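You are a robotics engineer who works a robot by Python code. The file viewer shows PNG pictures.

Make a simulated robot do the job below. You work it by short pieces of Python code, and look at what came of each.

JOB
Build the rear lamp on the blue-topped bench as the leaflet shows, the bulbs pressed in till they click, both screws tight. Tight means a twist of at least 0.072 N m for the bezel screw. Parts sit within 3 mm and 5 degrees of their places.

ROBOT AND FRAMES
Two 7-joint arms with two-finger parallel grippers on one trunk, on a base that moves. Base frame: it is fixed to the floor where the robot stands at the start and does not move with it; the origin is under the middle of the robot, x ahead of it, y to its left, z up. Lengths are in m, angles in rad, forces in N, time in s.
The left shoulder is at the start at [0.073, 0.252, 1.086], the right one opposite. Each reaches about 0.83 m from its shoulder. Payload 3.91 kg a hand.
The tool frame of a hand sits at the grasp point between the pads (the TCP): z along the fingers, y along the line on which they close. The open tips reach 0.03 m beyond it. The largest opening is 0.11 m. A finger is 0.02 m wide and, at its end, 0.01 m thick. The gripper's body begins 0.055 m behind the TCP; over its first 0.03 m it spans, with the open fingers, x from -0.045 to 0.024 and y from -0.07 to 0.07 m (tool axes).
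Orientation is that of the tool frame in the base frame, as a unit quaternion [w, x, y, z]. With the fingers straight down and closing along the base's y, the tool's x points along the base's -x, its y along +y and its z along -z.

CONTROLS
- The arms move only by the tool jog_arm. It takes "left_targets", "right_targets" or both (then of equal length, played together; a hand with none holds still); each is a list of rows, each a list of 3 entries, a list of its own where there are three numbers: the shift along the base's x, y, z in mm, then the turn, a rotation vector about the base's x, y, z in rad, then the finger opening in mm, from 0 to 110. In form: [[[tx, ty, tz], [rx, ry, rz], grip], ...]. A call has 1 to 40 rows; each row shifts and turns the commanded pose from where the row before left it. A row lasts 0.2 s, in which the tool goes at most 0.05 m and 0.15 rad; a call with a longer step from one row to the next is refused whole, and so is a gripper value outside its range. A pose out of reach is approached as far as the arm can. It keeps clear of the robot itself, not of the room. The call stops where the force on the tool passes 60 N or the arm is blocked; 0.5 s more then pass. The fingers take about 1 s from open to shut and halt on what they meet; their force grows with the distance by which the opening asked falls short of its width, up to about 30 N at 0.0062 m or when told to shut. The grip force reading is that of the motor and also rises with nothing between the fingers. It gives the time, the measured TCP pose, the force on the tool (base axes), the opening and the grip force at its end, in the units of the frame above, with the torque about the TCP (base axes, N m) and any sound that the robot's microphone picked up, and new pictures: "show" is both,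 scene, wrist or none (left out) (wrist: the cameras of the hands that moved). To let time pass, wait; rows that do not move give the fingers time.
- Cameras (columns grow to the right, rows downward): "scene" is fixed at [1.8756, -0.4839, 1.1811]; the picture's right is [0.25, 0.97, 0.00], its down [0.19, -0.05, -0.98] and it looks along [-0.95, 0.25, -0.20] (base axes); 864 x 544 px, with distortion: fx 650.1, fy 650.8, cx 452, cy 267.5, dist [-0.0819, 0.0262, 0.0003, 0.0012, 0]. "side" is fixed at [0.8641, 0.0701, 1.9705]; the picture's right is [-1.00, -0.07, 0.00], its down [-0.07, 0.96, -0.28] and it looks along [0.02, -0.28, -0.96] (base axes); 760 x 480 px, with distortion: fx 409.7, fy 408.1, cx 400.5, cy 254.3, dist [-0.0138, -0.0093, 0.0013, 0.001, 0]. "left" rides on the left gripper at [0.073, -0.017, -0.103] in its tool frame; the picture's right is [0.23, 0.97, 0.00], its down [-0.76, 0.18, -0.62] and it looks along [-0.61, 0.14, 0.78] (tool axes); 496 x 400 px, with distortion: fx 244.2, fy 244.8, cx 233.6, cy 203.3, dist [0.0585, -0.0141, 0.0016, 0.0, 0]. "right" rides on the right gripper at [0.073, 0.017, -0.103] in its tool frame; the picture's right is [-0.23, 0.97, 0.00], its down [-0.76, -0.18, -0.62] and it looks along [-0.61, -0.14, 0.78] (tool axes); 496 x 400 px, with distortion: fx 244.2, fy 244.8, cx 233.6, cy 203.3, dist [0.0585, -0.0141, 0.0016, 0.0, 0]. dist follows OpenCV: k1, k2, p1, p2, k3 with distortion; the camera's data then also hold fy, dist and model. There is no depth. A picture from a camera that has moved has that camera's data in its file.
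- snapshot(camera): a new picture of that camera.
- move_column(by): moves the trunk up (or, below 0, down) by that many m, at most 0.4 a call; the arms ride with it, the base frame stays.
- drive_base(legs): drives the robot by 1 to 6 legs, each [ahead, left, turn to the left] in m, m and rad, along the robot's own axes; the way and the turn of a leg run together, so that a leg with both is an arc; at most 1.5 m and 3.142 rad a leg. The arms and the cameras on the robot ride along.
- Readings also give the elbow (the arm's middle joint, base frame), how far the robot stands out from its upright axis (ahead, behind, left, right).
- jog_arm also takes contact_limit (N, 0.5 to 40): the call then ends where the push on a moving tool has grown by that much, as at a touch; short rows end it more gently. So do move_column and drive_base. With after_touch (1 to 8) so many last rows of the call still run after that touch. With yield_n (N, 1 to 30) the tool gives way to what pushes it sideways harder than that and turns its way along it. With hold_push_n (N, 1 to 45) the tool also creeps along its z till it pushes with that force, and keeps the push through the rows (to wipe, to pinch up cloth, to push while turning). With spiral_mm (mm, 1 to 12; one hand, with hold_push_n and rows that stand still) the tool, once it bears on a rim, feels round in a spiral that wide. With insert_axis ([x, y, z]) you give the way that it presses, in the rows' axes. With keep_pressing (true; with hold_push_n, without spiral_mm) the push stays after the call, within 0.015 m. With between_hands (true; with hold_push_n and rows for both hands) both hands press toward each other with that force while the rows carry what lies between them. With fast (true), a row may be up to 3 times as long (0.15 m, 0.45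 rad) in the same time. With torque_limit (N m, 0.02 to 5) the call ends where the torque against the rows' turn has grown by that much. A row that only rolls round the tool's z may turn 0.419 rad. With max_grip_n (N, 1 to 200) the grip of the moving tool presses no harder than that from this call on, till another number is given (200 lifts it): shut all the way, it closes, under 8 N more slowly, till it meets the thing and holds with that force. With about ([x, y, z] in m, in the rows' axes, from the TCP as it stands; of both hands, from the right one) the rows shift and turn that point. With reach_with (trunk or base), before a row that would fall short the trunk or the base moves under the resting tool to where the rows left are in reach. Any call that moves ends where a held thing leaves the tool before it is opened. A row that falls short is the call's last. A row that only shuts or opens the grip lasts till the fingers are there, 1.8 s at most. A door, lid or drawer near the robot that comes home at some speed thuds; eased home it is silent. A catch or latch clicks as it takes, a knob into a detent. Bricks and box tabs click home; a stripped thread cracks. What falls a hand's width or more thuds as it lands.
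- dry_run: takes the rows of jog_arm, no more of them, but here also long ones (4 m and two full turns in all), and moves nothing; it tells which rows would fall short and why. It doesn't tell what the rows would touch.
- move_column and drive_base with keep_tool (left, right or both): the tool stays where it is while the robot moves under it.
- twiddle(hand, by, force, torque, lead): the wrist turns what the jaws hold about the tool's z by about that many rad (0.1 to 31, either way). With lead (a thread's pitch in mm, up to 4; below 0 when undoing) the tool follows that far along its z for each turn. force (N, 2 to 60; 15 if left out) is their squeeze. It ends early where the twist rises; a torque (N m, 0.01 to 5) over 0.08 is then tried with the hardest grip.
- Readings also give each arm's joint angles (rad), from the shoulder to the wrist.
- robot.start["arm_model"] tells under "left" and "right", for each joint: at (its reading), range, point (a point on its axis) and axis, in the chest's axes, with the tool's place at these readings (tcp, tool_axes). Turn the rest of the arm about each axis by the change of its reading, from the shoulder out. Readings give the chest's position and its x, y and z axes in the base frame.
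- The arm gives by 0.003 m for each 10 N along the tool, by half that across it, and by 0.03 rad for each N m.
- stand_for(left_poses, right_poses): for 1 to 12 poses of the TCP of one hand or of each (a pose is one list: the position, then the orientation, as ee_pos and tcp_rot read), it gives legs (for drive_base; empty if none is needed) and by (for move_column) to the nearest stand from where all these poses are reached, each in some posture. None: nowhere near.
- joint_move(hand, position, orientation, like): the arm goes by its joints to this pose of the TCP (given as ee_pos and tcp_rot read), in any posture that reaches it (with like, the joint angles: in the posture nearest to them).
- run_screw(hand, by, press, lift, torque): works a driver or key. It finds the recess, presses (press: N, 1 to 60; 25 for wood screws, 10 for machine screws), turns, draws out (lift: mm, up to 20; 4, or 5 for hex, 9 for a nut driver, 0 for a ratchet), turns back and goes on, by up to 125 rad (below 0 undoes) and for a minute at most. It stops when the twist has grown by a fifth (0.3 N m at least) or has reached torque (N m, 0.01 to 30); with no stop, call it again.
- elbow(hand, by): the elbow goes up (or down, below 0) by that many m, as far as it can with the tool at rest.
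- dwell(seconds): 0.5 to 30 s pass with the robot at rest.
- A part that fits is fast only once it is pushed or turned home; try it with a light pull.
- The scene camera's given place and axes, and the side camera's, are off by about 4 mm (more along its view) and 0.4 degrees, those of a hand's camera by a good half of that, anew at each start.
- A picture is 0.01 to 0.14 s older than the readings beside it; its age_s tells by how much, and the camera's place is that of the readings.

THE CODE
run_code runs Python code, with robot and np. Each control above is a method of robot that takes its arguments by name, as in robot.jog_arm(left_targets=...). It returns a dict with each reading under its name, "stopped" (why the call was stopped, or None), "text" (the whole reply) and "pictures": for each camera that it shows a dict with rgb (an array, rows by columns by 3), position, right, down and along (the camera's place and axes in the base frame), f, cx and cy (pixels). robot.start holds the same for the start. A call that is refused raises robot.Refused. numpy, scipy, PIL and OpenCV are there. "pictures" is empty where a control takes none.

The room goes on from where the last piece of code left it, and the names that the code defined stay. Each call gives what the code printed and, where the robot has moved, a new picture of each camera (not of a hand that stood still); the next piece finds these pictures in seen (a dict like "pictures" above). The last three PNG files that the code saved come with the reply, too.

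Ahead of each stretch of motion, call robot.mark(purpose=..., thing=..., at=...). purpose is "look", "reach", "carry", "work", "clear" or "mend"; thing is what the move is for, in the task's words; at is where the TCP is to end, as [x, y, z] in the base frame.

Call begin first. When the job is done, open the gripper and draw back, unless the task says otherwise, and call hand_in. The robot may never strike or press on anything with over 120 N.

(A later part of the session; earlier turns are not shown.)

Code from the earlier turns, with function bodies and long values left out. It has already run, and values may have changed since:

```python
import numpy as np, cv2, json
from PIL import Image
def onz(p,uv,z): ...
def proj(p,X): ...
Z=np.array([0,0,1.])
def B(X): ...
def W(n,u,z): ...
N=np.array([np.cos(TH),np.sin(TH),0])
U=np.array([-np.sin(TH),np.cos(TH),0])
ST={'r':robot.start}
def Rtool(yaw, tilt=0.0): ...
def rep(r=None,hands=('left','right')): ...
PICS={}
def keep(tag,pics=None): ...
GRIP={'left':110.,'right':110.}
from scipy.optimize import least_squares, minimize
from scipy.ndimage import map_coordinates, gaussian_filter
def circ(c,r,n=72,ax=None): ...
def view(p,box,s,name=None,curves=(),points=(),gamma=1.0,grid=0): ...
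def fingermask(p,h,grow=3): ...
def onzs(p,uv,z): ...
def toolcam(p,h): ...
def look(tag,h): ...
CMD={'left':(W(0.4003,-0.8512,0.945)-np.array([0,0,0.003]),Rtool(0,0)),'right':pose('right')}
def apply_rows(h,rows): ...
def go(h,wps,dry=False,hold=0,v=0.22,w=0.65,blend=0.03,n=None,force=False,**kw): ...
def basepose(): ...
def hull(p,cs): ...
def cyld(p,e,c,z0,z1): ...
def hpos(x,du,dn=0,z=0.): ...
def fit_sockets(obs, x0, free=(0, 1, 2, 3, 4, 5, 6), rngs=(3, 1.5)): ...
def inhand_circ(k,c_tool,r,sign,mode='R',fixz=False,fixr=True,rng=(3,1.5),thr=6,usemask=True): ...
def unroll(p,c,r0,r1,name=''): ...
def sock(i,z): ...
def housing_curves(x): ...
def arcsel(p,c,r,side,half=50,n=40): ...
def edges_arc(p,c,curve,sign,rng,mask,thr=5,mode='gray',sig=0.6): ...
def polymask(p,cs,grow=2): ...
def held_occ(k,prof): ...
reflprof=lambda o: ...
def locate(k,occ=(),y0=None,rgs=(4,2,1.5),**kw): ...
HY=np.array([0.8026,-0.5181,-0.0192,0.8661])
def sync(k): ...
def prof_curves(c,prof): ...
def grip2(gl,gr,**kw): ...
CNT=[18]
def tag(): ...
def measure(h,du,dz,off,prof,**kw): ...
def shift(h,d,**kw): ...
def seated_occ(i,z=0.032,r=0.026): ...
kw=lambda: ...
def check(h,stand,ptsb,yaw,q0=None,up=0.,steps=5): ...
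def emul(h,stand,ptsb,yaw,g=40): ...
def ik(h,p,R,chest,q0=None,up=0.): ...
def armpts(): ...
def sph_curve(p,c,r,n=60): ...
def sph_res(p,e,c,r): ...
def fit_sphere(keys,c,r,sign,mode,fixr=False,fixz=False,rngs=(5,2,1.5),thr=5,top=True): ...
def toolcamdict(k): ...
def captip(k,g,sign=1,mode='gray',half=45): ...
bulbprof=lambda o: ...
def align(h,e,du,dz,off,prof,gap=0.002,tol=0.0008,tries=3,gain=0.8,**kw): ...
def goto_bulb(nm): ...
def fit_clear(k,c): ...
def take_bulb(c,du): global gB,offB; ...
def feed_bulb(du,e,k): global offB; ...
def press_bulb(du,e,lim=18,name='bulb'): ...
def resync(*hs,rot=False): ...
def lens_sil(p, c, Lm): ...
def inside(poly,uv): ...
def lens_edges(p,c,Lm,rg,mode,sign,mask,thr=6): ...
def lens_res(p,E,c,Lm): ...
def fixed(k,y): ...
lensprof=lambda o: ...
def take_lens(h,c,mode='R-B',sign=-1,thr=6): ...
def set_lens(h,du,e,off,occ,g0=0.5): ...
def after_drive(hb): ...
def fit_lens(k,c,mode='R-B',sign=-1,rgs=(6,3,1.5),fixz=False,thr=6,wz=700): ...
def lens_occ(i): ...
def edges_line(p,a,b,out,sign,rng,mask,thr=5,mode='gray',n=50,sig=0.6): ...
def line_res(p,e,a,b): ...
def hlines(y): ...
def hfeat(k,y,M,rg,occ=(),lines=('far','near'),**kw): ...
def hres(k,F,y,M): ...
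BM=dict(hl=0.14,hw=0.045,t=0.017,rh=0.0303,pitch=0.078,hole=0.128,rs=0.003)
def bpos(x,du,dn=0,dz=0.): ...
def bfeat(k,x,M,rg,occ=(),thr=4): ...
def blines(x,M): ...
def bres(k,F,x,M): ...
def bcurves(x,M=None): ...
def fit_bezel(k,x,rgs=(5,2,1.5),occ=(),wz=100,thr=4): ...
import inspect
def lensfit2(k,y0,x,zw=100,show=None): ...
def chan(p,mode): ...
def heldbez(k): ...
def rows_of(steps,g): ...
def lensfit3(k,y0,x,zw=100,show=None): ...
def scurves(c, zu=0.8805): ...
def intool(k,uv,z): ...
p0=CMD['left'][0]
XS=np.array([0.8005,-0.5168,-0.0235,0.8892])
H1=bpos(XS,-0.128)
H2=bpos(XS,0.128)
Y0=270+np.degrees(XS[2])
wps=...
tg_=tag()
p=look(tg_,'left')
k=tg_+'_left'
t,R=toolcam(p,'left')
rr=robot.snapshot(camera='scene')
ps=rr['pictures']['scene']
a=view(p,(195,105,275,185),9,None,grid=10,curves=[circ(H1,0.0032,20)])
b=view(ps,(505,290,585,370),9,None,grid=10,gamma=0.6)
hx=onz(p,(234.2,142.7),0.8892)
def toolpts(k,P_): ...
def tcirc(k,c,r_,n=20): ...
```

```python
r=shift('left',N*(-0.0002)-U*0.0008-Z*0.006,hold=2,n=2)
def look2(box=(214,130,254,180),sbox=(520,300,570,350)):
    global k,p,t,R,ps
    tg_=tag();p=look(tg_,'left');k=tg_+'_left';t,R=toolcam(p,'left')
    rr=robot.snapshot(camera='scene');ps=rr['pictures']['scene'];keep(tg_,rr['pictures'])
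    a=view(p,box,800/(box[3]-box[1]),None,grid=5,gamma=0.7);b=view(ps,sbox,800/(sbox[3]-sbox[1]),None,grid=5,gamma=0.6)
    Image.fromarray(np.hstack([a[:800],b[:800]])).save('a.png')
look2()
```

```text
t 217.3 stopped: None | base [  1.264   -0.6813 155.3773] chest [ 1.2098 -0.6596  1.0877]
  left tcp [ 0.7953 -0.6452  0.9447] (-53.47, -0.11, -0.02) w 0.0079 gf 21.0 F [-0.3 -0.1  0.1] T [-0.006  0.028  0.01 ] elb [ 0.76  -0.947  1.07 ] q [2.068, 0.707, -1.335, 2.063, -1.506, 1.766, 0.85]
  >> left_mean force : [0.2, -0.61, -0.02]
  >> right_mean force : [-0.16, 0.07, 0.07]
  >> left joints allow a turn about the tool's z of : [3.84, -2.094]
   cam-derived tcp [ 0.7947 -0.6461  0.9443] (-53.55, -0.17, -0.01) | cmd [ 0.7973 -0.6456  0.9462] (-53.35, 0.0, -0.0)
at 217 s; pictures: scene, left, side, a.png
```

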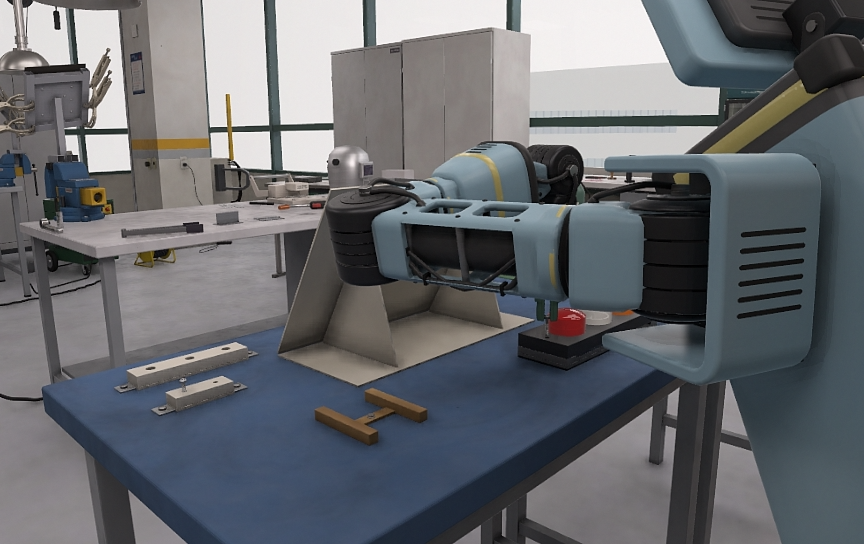

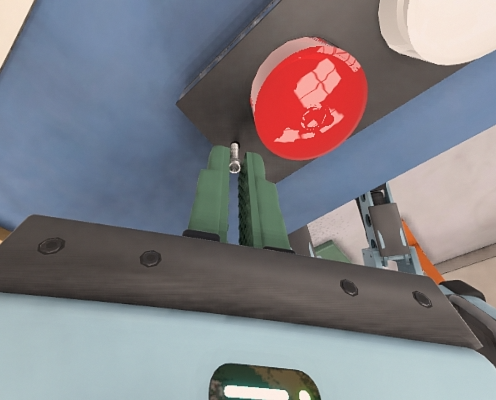

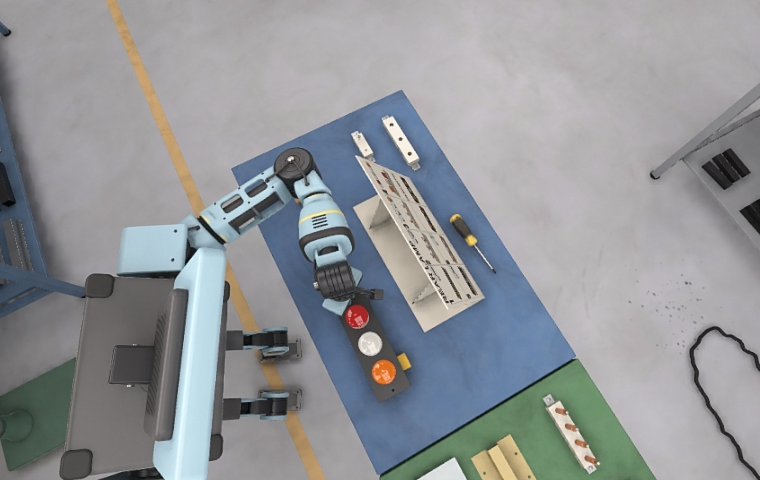

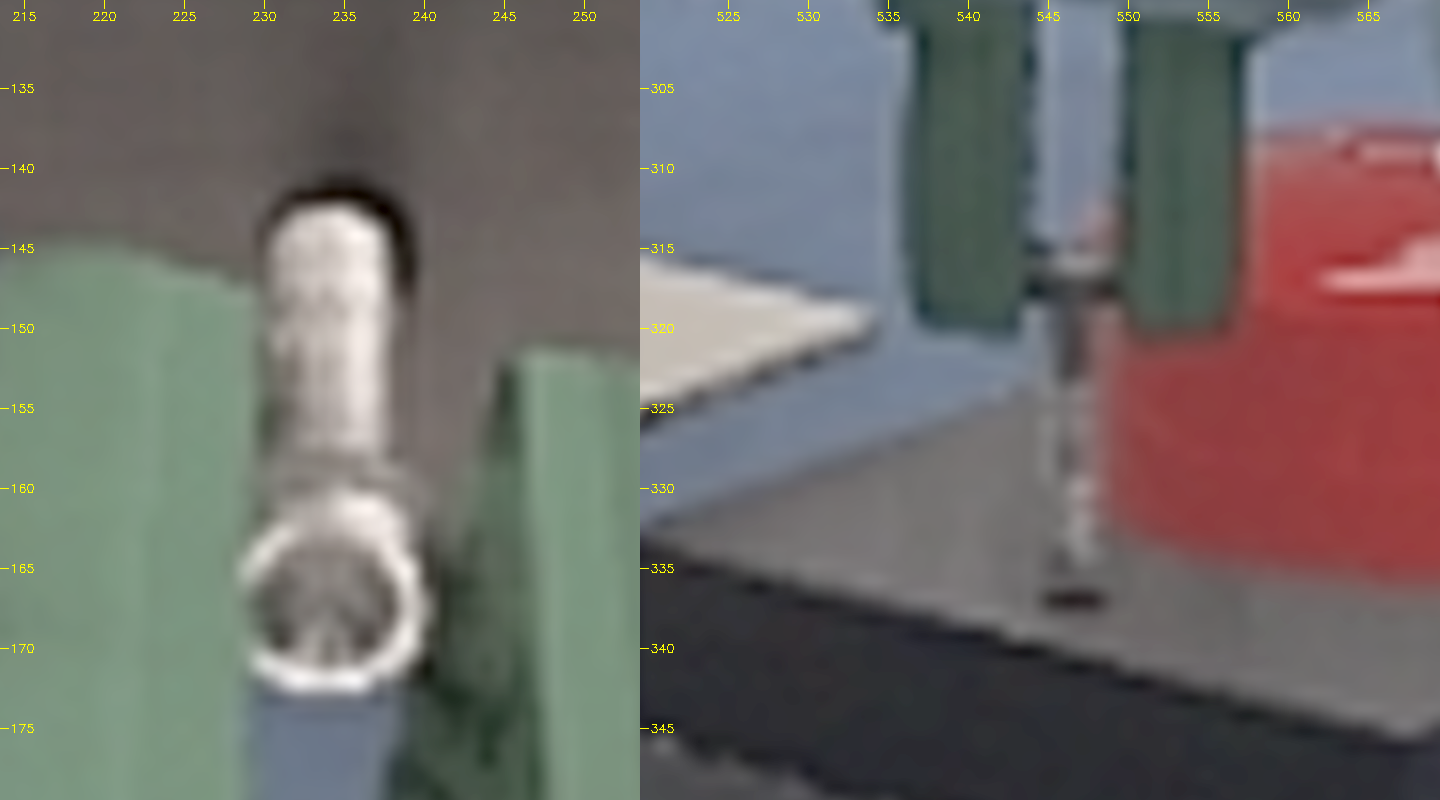

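```python
st=[(N*0.00025-U*0.0001-Z*0.0006,0)]*2+[(-Z*0.0012,0)]*3+[(-Z*0.003,0)]*4+[(-Z*0.001,0)]*8
rows=rows_of(st,GRIP['left'])
r=robot.jog_arm(left_targets=rows,contact_limit=3);apply_rows('left',rows);rep(r,('left',))
if r['stopped']: resync('left')
look2()
```

```text
t 221.2 stopped: None | base [  1.264   -0.6813 155.3773] chest [ 1.2101 -0.6597  1.0877]
  left tcp [ 0.7985 -0.6451  0.9229] (-53.47, -0.11, -0.02) w 0.0079 gf 21.6 F [-0.3  0.7  2. ] T [ 0.001 -0.036  0.01 ] elb [ 0.762 -0.947  1.062] q [2.025, 0.712, -1.36, 2.079, -1.559, 1.735, 0.853]
  >> left joints allow a turn about the tool's z of : [3.84, -2.094]
   cam-derived tcp [ 0.7991 -0.6452  0.9215] (-53.57, -0.27, 0.07) | cmd [ 0.7978 -0.6458  0.9214] (-53.35, 0.0, -0.0)
at 221 s; pictures: scene, left, side, a.png
```

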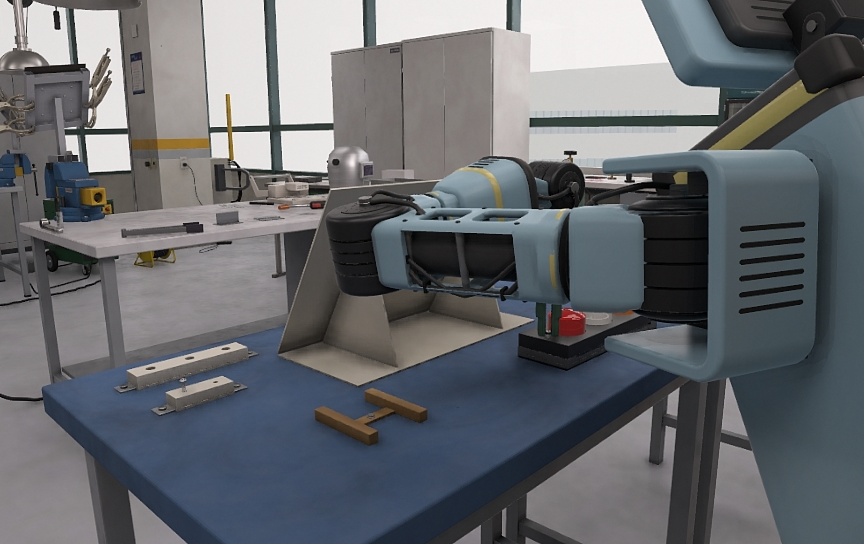

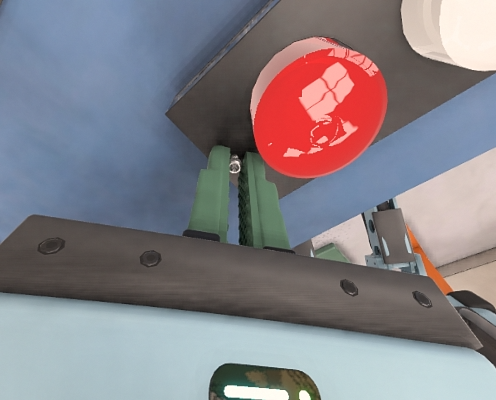

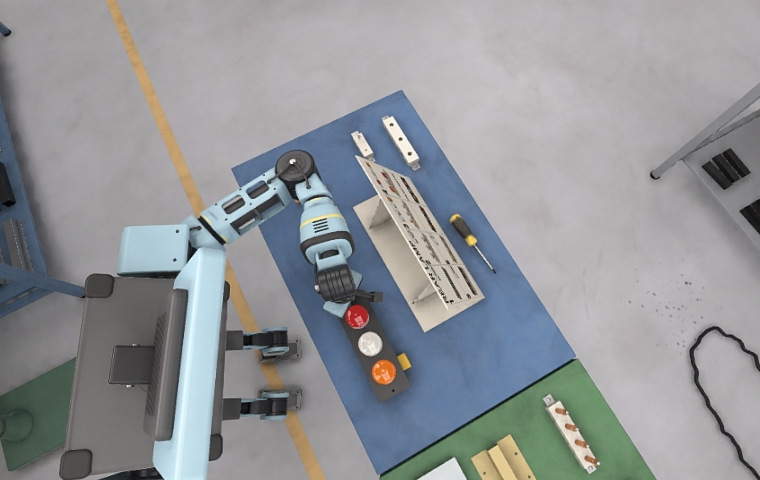

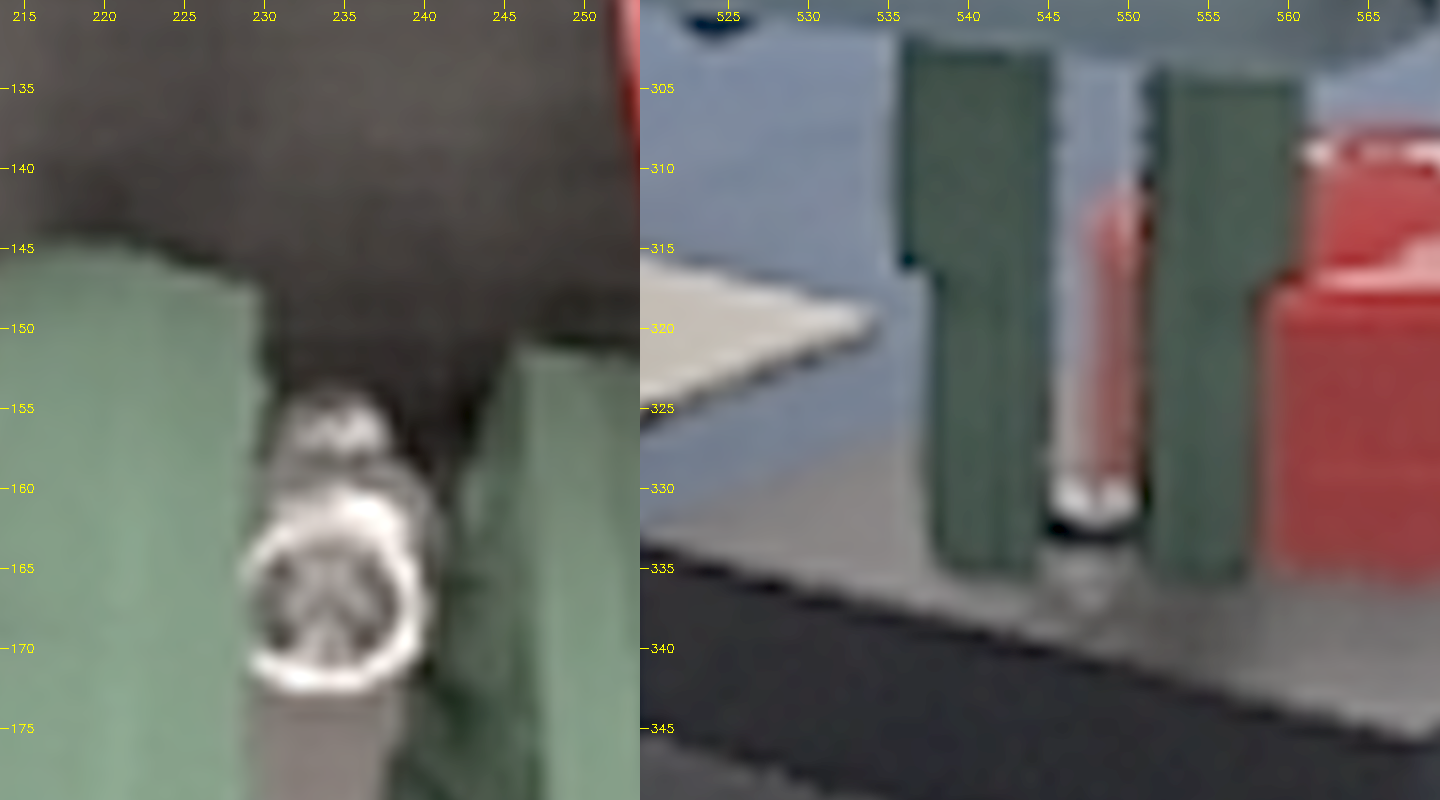

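```python
ka='s%d_scene'%(CNT[0]-1);kb='s%d_scene'%CNT[0]
a=view(PICS[ka],(510,305,620,375),8,None,grid=10,gamma=0.5);b=view(PICS[kb],(510,305,620,375),8,None,grid=10,gamma=0.5)
Image.fromarray(np.vstack([a,b])).save('a.png')
def shiftbetween(pa,pb,box):
    x0,y0,x1,y1=box;A=np.log(pa['rgb'].astype(np.float32).mean(2)+10);Bq=np.log(pb['rgb'].astype(np.float32).mean(2)+10)
    A=gaussian_filter(A,0.8);Bq=gaussian_filter(Bq,0.8);yy,xx=np.mgrid[y0:y1,x0:x1]
    f=lambda v:(map_coordinates(Bq,[yy+v[1],xx+v[0]],order=3)*v[2]+v[3]-A[y0:y1,x0:x1]).ravel()
    return least_squares(f,[0,0,1,0],loss='soft_l1',f_scale=0.05).x[:2].round(2)
for nm,box in(('bezel left corner',(512,328,526,343)),('housing left corner',(512,349,526,362)),('housing near corner',(558,362,580,374)),('bezel near corner',(560,340,578,352)),('red lens right',(578,312,592,332)),('leaflet foot',(515,310,536,324))):
    print(nm,shiftbetween(PICS[ka],PICS[kb],box))
```

```text
bezel left corner [0.03 0.26]
housing left corner [ 0.   -0.06]
housing near corner [-0.   -0.02]
bezel near corner [0.   0.01]
red lens right [0.   0.11]
leaflet foot [-0.   -0.02]
at 221 s; pictures: a.png
```

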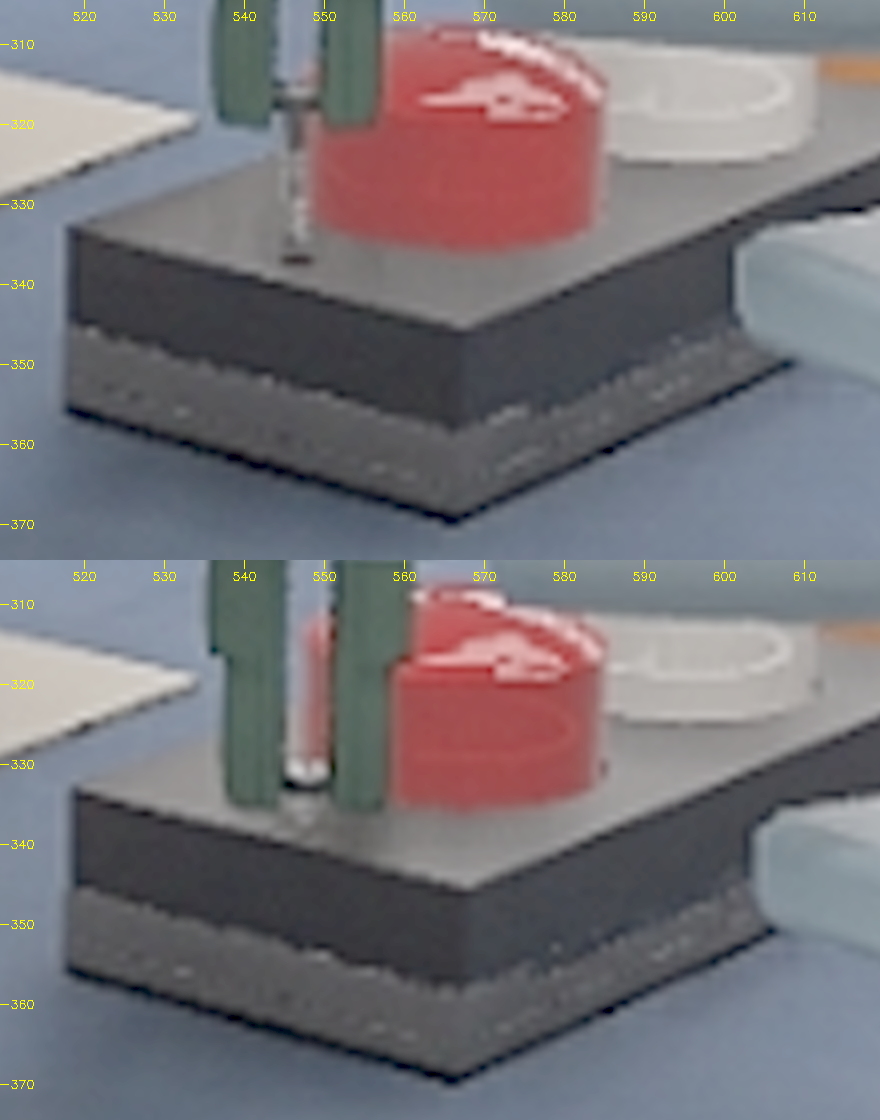

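```python
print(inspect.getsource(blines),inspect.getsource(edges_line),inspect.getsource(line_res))
def endfit(k,x0,end='-u',show=None,zw=300):
    p=PICS[k];x=np.array(x0,float);m=fingermask(p,k.split('_')[1])
    for i in(-1,0,1): m=m|polymask(p,[circ(bpos(x,i*0.078,0,dz),0.031) for dz in(0,0.027)])
    for rg in(5,2.5,1.5):
        F=[]
        for nm,(a,b,out) in blines(x,BM).items():
            if nm[1]=='u' and nm!=end: continue
            if nm[1]=='n':
                a,b=(a,b) if ((b-a)@U>0)==(end=='-u') else (b,a);b=a+(b-a)*0.55
            vis=(np.array(p['position'])-a)@out>0
            e=edges_line(p,a,b,out,-1 if vis else 1,rg,m,3,'R' if vis else 'B-R',n=70)
            if len(e)>4:F.append((nm,e))
        s=least_squares(lambda v:np.r_[np.concatenate([line_res(p,e,*blines(v,BM)[nm][:2]) for nm,e in F])*1000,(v[3]-x0[3])*zw],x,loss='soft_l1',f_scale=0.2,x_scale=1e-3);x=s.x
    t,R=toolcam(p,k.split('_')[1]);h=bpos(x,0.128 if end=='+u' else -0.128)
    print(k,'bezel',x,[(n_,len(e)) for n_,e in F],np.median(np.abs(s.fun)).round(3),'| hole',B(h),'in tool mm',(R.T@(h-t)*1000).round(2),'px',proj(p,h)[0].round(1),'hole-tcp bench mm',(B(h-t)*1000).round(2))
    if show:view(p,(130,20,400,240),3.6,show,curves=bcurves(x)[1:]+[np.concatenate([onzs(p,e,x[3]) for _,e in F])],gamma=0.7)
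    return x
for i in(2,1,0): xe=endfit('s%d_left'%(CNT[0]-i),XS,show='a.png' if i==0 else None)
```

```text
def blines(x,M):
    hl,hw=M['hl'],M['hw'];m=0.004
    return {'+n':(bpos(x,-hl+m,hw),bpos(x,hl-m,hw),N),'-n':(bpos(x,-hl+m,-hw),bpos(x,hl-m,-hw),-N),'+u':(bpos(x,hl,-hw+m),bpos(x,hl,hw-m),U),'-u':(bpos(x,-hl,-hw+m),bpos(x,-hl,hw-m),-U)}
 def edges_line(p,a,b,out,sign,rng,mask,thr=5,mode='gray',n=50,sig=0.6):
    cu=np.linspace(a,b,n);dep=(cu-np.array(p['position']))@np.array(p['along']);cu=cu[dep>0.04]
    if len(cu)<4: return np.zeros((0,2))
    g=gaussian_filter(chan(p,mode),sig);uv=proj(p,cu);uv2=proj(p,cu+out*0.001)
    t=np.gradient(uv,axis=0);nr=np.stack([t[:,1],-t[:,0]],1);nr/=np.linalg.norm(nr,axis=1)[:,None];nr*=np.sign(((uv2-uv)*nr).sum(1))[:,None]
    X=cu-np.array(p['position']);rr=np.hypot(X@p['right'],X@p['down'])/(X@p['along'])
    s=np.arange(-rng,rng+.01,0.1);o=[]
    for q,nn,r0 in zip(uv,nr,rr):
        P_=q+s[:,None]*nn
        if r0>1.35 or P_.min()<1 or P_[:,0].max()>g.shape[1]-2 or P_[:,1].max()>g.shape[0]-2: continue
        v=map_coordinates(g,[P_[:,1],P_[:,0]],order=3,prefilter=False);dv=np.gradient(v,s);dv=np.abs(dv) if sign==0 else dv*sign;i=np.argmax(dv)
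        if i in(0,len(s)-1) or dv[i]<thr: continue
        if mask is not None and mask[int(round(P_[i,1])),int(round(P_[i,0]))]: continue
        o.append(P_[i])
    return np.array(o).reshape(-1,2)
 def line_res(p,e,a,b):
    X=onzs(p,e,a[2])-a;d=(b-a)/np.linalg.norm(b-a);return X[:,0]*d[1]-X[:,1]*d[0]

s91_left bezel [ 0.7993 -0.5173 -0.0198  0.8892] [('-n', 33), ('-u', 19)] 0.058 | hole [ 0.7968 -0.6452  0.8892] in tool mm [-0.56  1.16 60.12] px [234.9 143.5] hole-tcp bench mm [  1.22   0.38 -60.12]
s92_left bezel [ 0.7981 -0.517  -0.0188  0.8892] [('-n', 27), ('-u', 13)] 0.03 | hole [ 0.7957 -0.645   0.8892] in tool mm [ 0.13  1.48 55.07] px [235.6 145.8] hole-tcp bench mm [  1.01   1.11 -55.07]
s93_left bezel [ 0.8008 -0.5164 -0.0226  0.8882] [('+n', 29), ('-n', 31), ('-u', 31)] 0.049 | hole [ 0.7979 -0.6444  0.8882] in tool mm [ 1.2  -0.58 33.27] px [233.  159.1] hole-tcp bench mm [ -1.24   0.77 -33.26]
at 221 s; pictures: a.png
```

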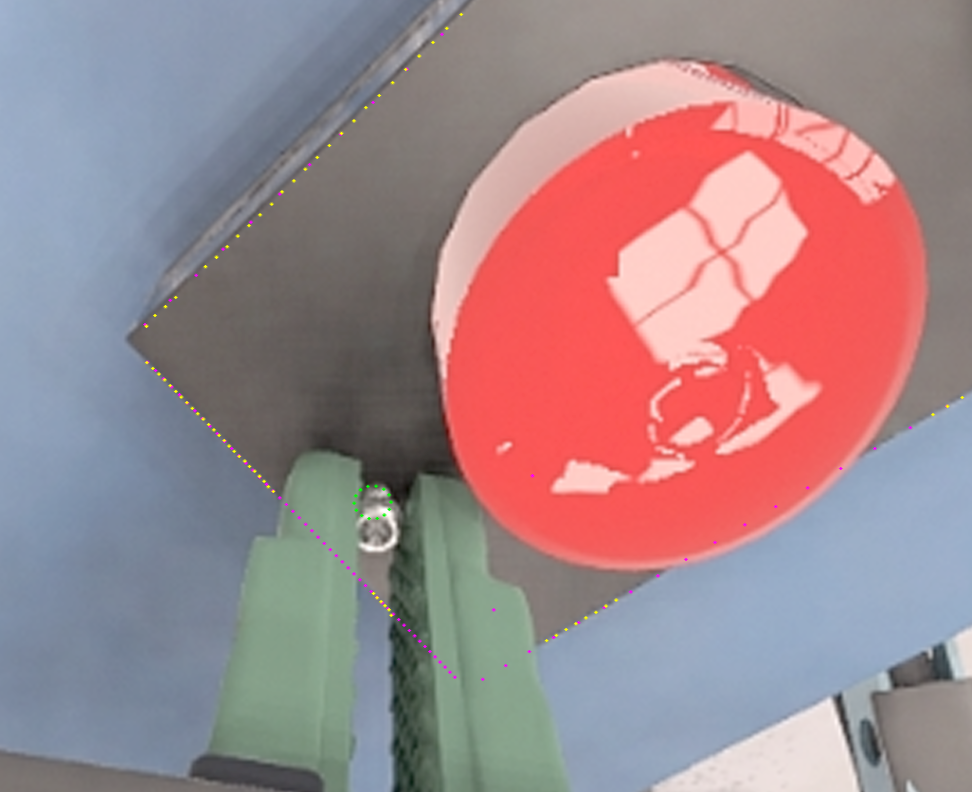

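```python
robot.mark(purpose='work',thing='bezel screw',at=[float(v) for v in H1+Z*0.031])
d=R@np.array([0.0004,-0.0012,0]);d[2]=0
rows=rows_of([(d/2,0),(d/2,0),(np.zeros(3),0)]+[(np.zeros(3),-0.33)]*4+[(np.zeros(3),0)],GRIP['left'])
ab=R@np.array([0.0009,0,0])
r=robot.jog_arm(left_targets=rows,hold_push_n=4,about=[float(v) for v in ab]);apply_rows('left',rows);rep(r,('left',));resync('left')
look2()
xe=endfit(k,XS,show='b.png')
```

```text
t 223.1 stopped: None | base [  1.264   -0.6813 155.3773] chest [ 1.2103 -0.6597  1.0877]
  left tcp [ 0.7972 -0.6454  0.9203] (-128.69, -0.02, 0.32) w 0.0079 gf 21.5 F [ 2.5 -0.6  2.7] T [ 0.048 -0.055  0.   ] elb [ 0.761 -0.947  1.052] q [1.997, 0.709, -1.333, 2.072, -1.567, 1.756, -0.466]
  >> left joints allow a turn about the tool's z of : [2.443, -3.491]
   cam-derived tcp [ 0.7969 -0.6457  0.9204] (-128.77, -0.15, 0.32) | cmd [ 0.7969 -0.6457  0.9204] (-128.98, 0.0, -0.0)
s94_left bezel [ 0.8015 -0.5161 -0.0185  0.8892] [('+n', 32), ('-u', 8)] 0.017 | hole [ 0.7992 -0.6441  0.8892] in tool mm [ 2.62  0.61 31.22] px [235.4 159.1] hole-tcp bench mm [  2.31   1.61 -31.21]
at 223 s; pictures: scene, left, side, a.png, b.png
```

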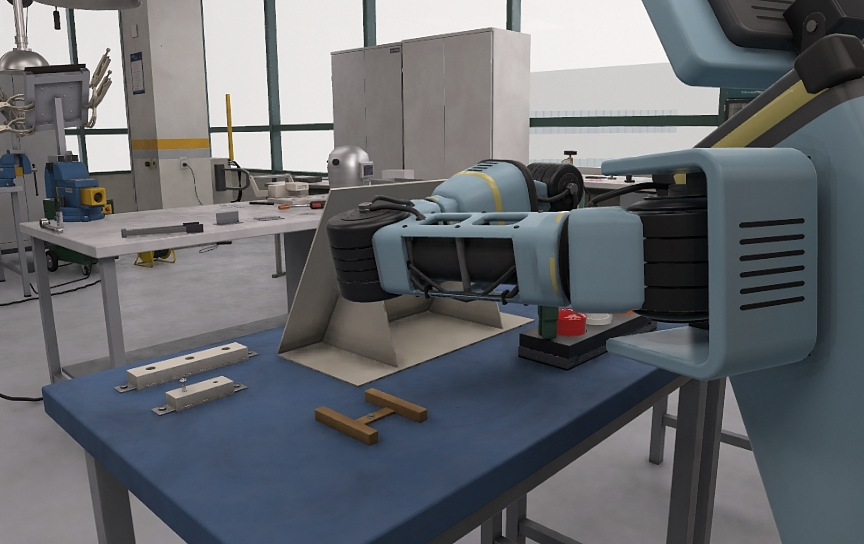

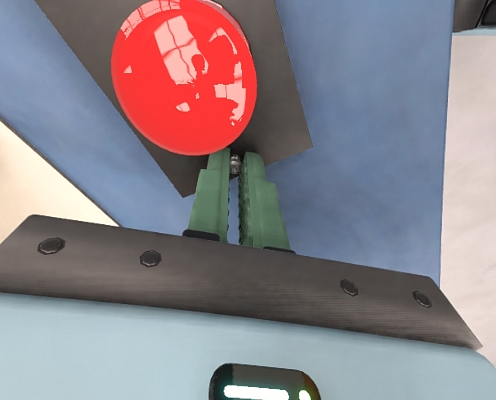

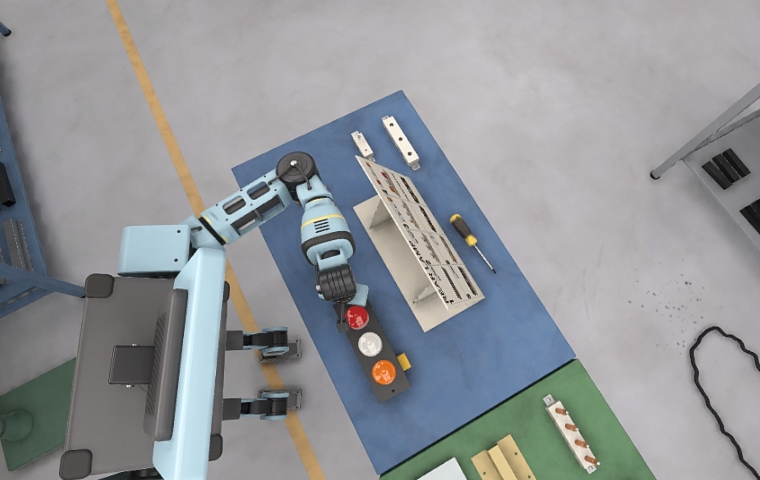

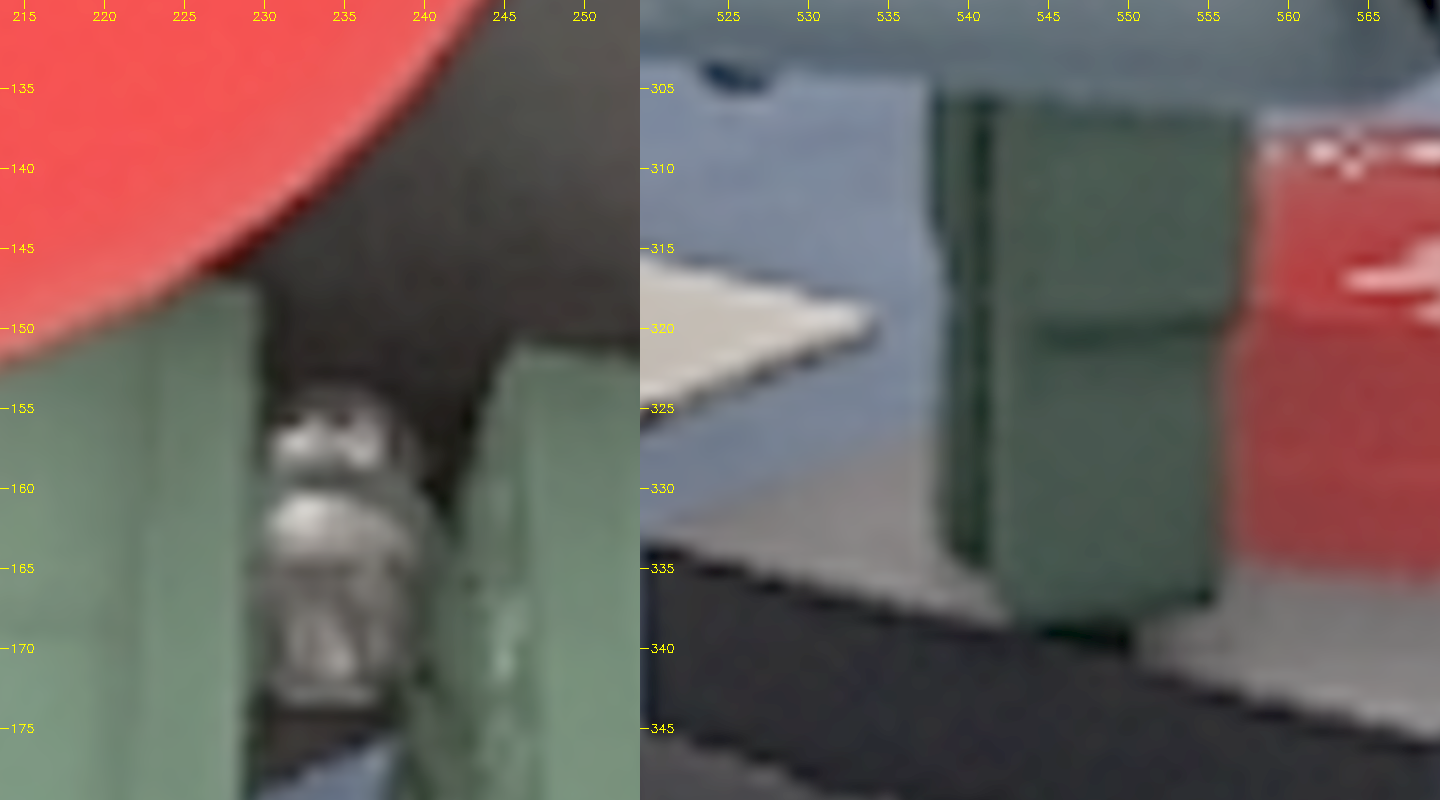

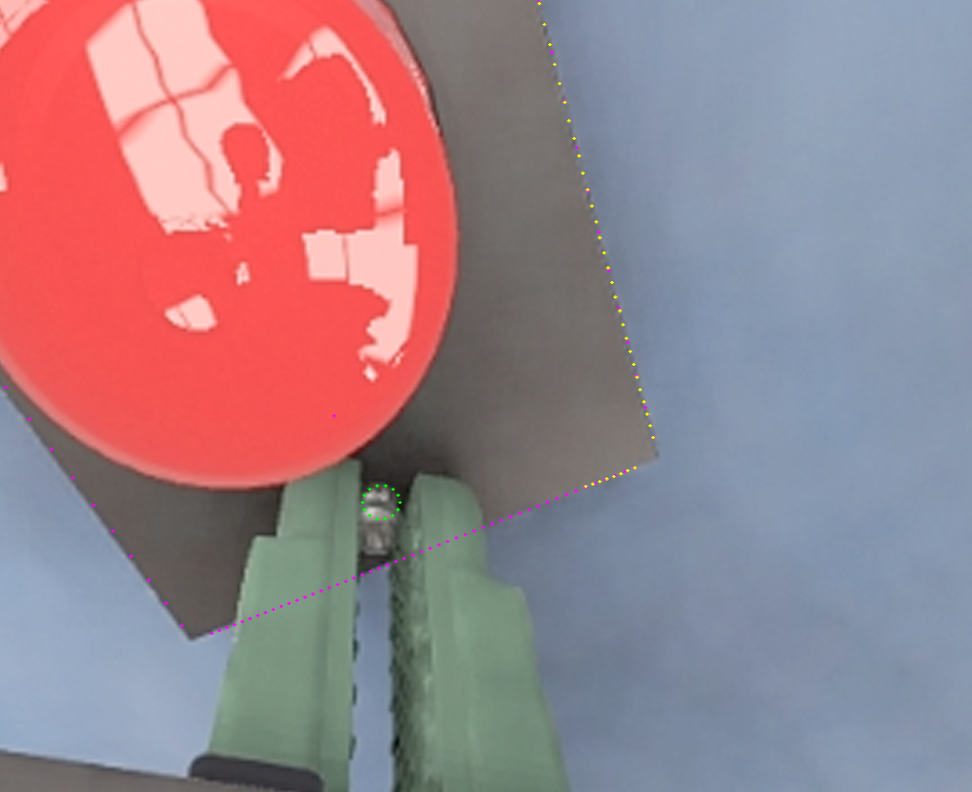

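```python
d=N*0.001+U*0.0002+Z*0.002
rows=[[[0,0,0],[0,0,0],16.]]+rows_of([(d/4,0.345)]*4+[(np.zeros(3),0)],16)
r=robot.jog_arm(left_targets=rows);apply_rows('left',rows);rep(r,('left',))
look2()
xe=endfit(k,XS,show='b.png')
```

```text
t 224.8 stopped: None | base [  1.264   -0.6813 155.3773] chest [ 1.2098 -0.6596  1.0878]
  left tcp [ 0.7971 -0.6455  0.9206] (-49.76, -0.15, 0.21) w 0.0161 gf 0.0 F [-1.   0.8  0.1] T [ 0.022 -0.002 -0.01 ] elb [ 0.763 -0.95   1.052] q [1.99, 0.71, -1.325, 2.079, -1.574, 1.756, 0.915]
  >> left joints allow a turn about the tool's z of : [3.84, -2.094]
   cam-derived tcp [ 0.7969 -0.6459  0.9198] (-49.83, -0.24, 0.27) | cmd [ 0.7979 -0.6455  0.9224] (-49.91, 0.0, -0.0)
s95_left bezel [ 0.8001 -0.516  -0.0172  0.889 ] [('+n', 23), ('-n', 34), ('-u', 35)] 0.058 | hole [ 0.7979 -0.6439  0.889 ] in tool mm [ 0.72  1.88 30.78] px [236.7 162.5] hole-tcp bench mm [  1.     1.96 -30.77]
at 225 s; pictures: scene, left, side, a.png, b.png
```

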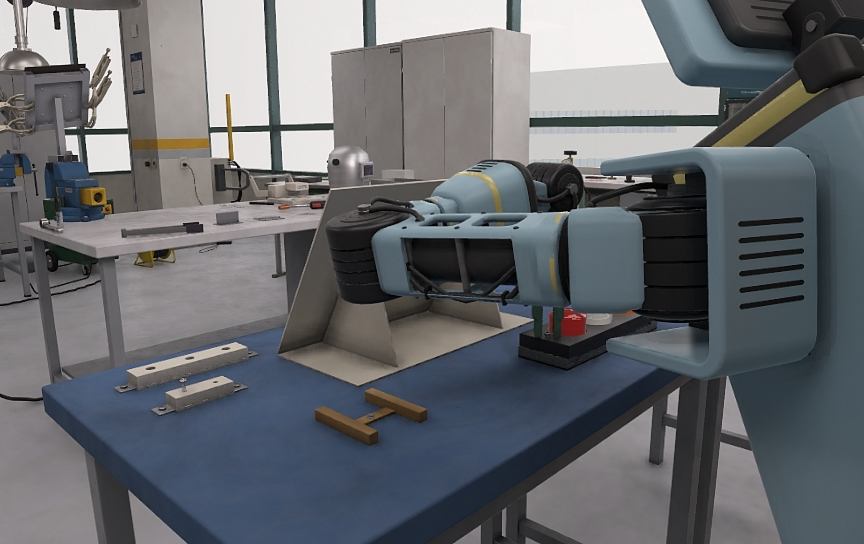

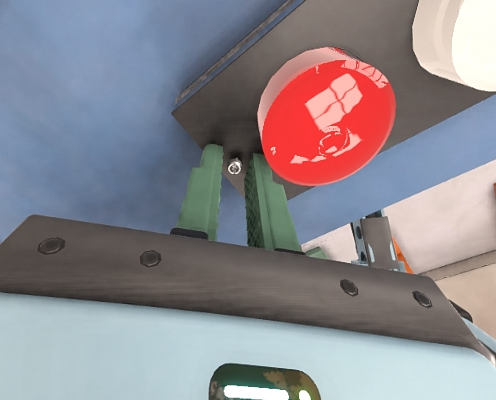

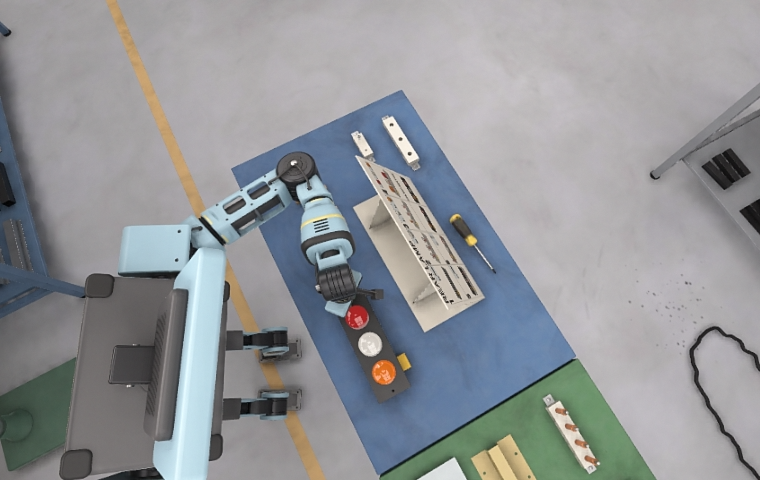

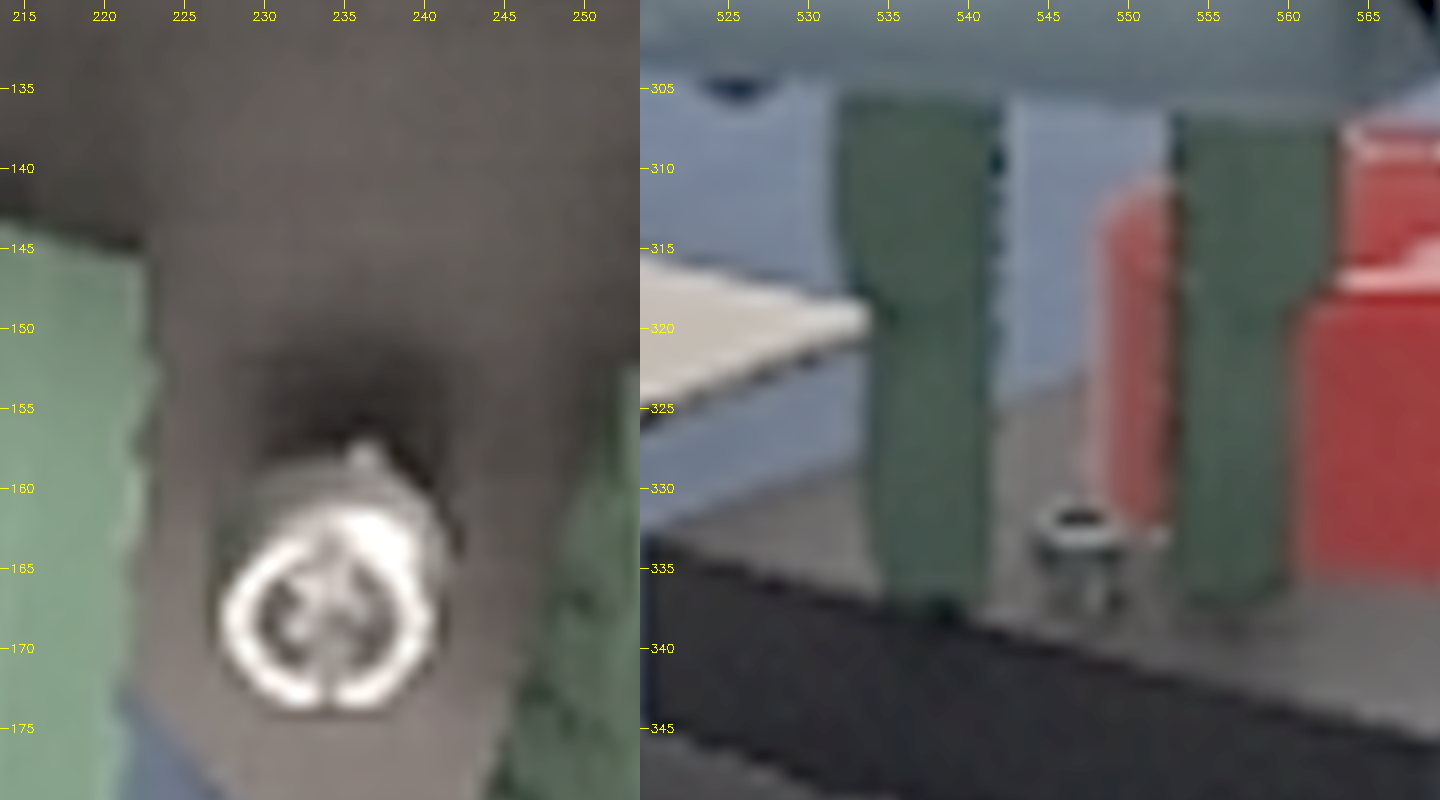

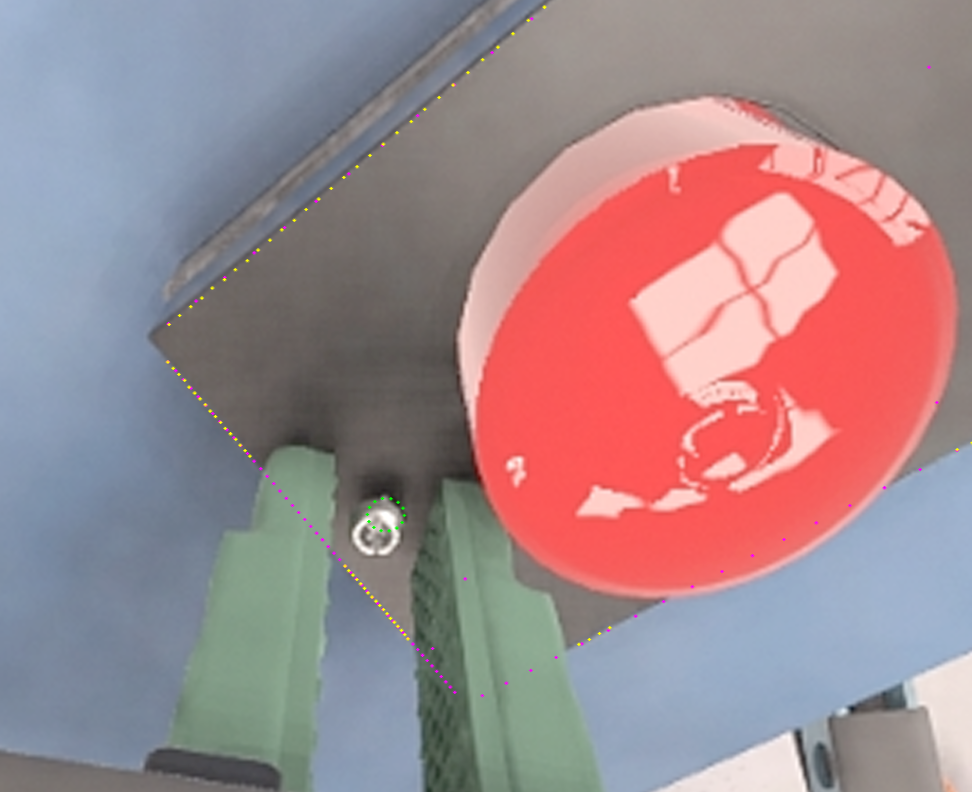

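```python
ka='s92_scene'
def lampshift(kb,ka=ka):
    print(kb,[(nm,shiftbetween(PICS[ka],PICS[kb],box).tolist()) for nm,box in(('bezL',(512,335,526,343)),('houL',(512,349,526,362)),('houN',(558,362,580,374)),('bezN',(560,346,578,354)),('redR',(578,312,592,332)),('clearR',(604,312,616,324)))])
for i in(93,94,95): lampshift('s%d_scene'%i)
a=view(PICS[ka],(510,305,620,375),8,None,grid=10,gamma=0.5);b=view(PICS['s95_scene'],(510,305,620,375),8,None,grid=10,gamma=0.5)
Image.fromarray(np.vstack([a,b])).save('a.png')
```

```text
s93_scene [('bezL', [0.0, -0.16]), ('houL', [0.0, -0.06]), ('houN', [-0.0, -0.02]), ('bezN', [0.0, 0.01]), ('redR', [0.0, 0.11]), ('clearR', [-0.0, 0.86])]
s94_scene [('bezL', [0.56, -0.21]), ('houL', [0.02, -0.18]), ('houN', [-0.0, -0.0]), ('bezN', [0.0, -0.01]), ('redR', [0.0, 0.21]), ('clearR', [0.01, 1.0])]
s95_scene [('bezL', [1.26, 1.94]), ('houL', [0.0, -0.17]), ('houN', [0.0, -0.0]), ('bezN', [0.11, -0.23]), ('redR', [-0.0, 0.24]), ('clearR', [0.0, 0.49])]
at 225 s; pictures: a.png
```

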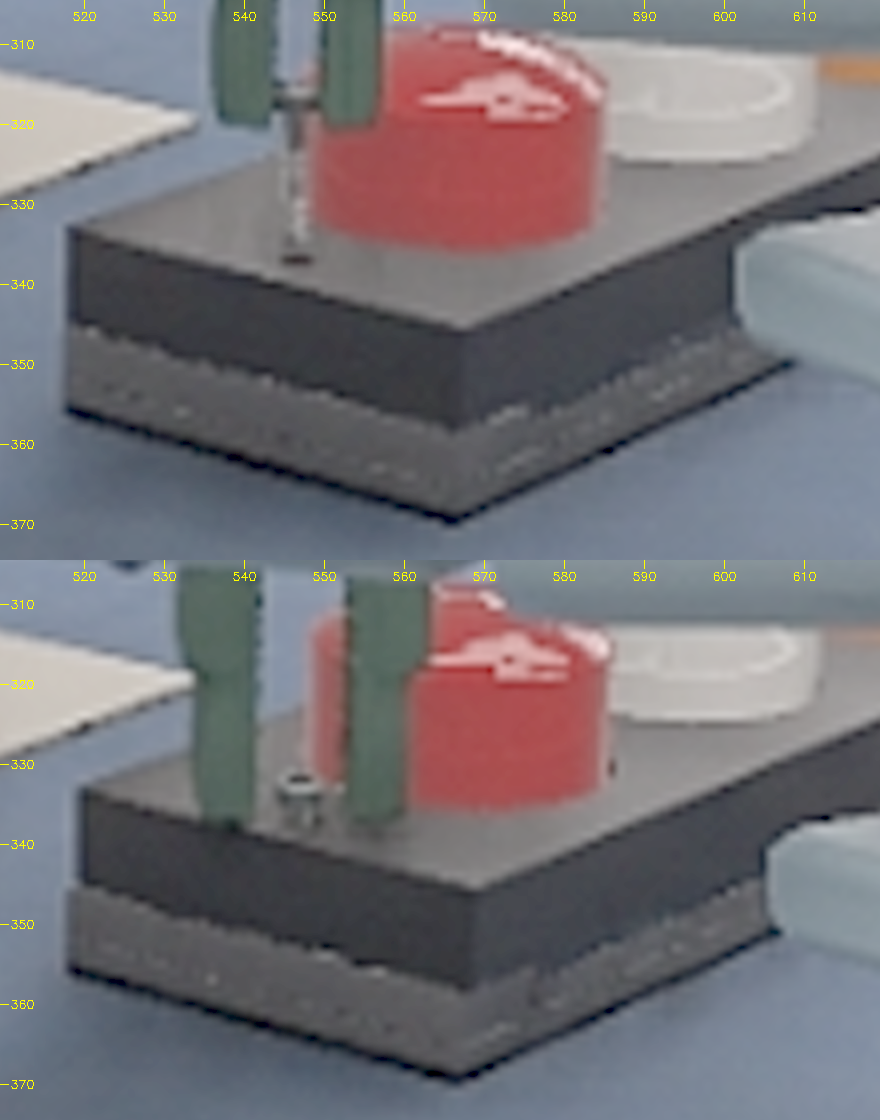

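```python
def vedge(p,x0,x1,y0,y1,mode='B',sign=0):
    g=chan(p,mode)[y0:y1].mean(0);xs=np.arange(x0,x1,0.02);v=map_coordinates(gaussian_filter(g,0.5),[xs],order=3);dv=np.gradient(v,xs);dv=np.abs(dv) if sign==0 else dv*sign
    i=np.argmax(dv);w=np.clip(dv-0.4*dv[i],0,None)*(np.abs(xs-xs[i])<1.5);return round(float((xs*w).sum()/w.sum()),2)
def hedge(p,x0,x1,y0,y1,mode='B',sign=0):
    q=dict(rgb=p['rgb'].transpose(1,0,2));return vedge(q,y0,y1,x0,x1,mode,sign)
def lampedges(p):
    return dict(bezL=vedge(p,513,523,336,343,'B',-1),houL=vedge(p,513,523,348,354,'B',-1),redR=vedge(p,580,590,326,329,'R-G',-1),houEnd=hedge(p,535,545,357,367,'B',1),houSide=hedge(p,580,590,356,367,'B',1),bezEnd=hedge(p,558,564,339,348,'R',-1),bezSide=hedge(p,580,590,335,343,'R',-1),leaf=vedge(p,529,538,319,321,'R',-1))
for i in range(91,96): print(i,lampedges(PICS['s%d_scene'%i]))
for nm,X in(('end',bpos(XS,-0.14,0.03)),('side',bpos(XS,-0.09,0.045))):
    print(nm,'px per mm n',(proj(ps,X+N*0.001)-proj(ps,X)).round(3),'u',(proj(ps,X+U*0.001)-proj(ps,X)).round(3),'z',(proj(ps,X+Z*0.001)-proj(ps,X)).round(3))
```

```text
91 {'bezL': 517.67, 'houL': 517.29, 'redR': 584.12, 'houEnd': 363.45, 'houSide': 363.37, 'bezEnd': 343.74, 'bezSide': 337.85, 'leaf': 533.2}
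92 {'bezL': 517.68, 'houL': 517.3, 'redR': 584.24, 'houEnd': 363.5, 'houSide': 363.39, 'bezEnd': 343.74, 'bezSide': 337.97, 'leaf': 533.15}
93 {'bezL': 518.1, 'houL': 517.3, 'redR': 584.1, 'houEnd': 363.45, 'houSide': 363.33, 'bezEnd': 343.64, 'bezSide': 337.99, 'leaf': 537.46}
94 {'bezL': 518.96, 'houL': 517.63, 'redR': 585.06, 'houEnd': 363.23, 'houSide': 363.55, 'bezEnd': 343.46, 'bezSide': 338.2, 'leaf': 533.2}
95 {'bezL': 518.94, 'houL': 517.64, 'redR': 584.97, 'houEnd': 363.29, 'houSide': 363.5, 'bezEnd': 343.52, 'bezSide': 338.46, 'leaf': 533.5}
end px per mm n [[0.588 0.145]] u [[ 0.382 -0.161]] z [[ 0.026 -0.664]]
side px per mm n [[0.59  0.137]] u [[ 0.35  -0.152]] z [[ 0.031 -0.647]]
at 225 s; pictures: none, as the robot has not moved
```

```python
r=robot.twiddle(hand='left',by=3.1,force=15,torque=0.12,lead=0);rep(r,('left',))
print(r['text'][:400])
resync('left',rot=True);GRIP['left']=round(r['left_gripper_width']*1000,1)
look2()
print(lampedges(ps))
```

```text
t 231.9 stopped: None | base [  1.264   -0.6813 155.3773] chest [ 1.2094 -0.6605  1.0888]
  left tcp [ 0.7975 -0.6453  0.9204] (132.33, -0.07, -0.36) w 0.0149 gf 0.1 F [-0.  -0.4  0. ] T [-0.005 -0.008  0.02 ] elb [ 0.765 -0.94   1.019] q [1.862, 0.675, -1.169, 2.077, -1.628, 1.871, -2.19]
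  >> left_mean force : [-0.21, 0.3, 0.01]
  >> right_mean force : [-0.27, 0.1, 0.13]
  >> fingers rolled : 3.107
  >> strokes : 2
time: 231.9
left_ee_pos: [1.02, -0.1095, 0.9204]
left_tcp_rot: [-0.003, 0.992, -0.129, 0.001]
left_wrist_force: [0.2, -0.4, 0.0]
left_mean force: [-0.21, 0.3, 0.01]
left_torque: [0.0, -0.01, 0.02]
left_gripper_width: 0.0149
left_grip_force: 0.1
left_joint angles: [1.862, 0.675, -1.169, 2.077, -1.628, 1.871, -2.19]
left_elbow: [1.1525, -0.3746, 1.0187]
right_ee_pos: [1.022, 0.4048, 0.9992]
right_tc
   cam-derived tcp [ 0.7976 -0.6462  0.9202] (132.4, -0.2, -0.34) | cmd [ 0.7976 -0.6462  0.9202] (132.4, -0.2, -0.34)
{'bezL': 518.67, 'houL': 517.6, 'redR': 584.94, 'houEnd': 363.42, 'houSide': 363.25, 'bezEnd': 343.54, 'bezSide': 338.11, 'leaf': 531.22}
at 232 s; pictures: scene, left, side, a.png
```

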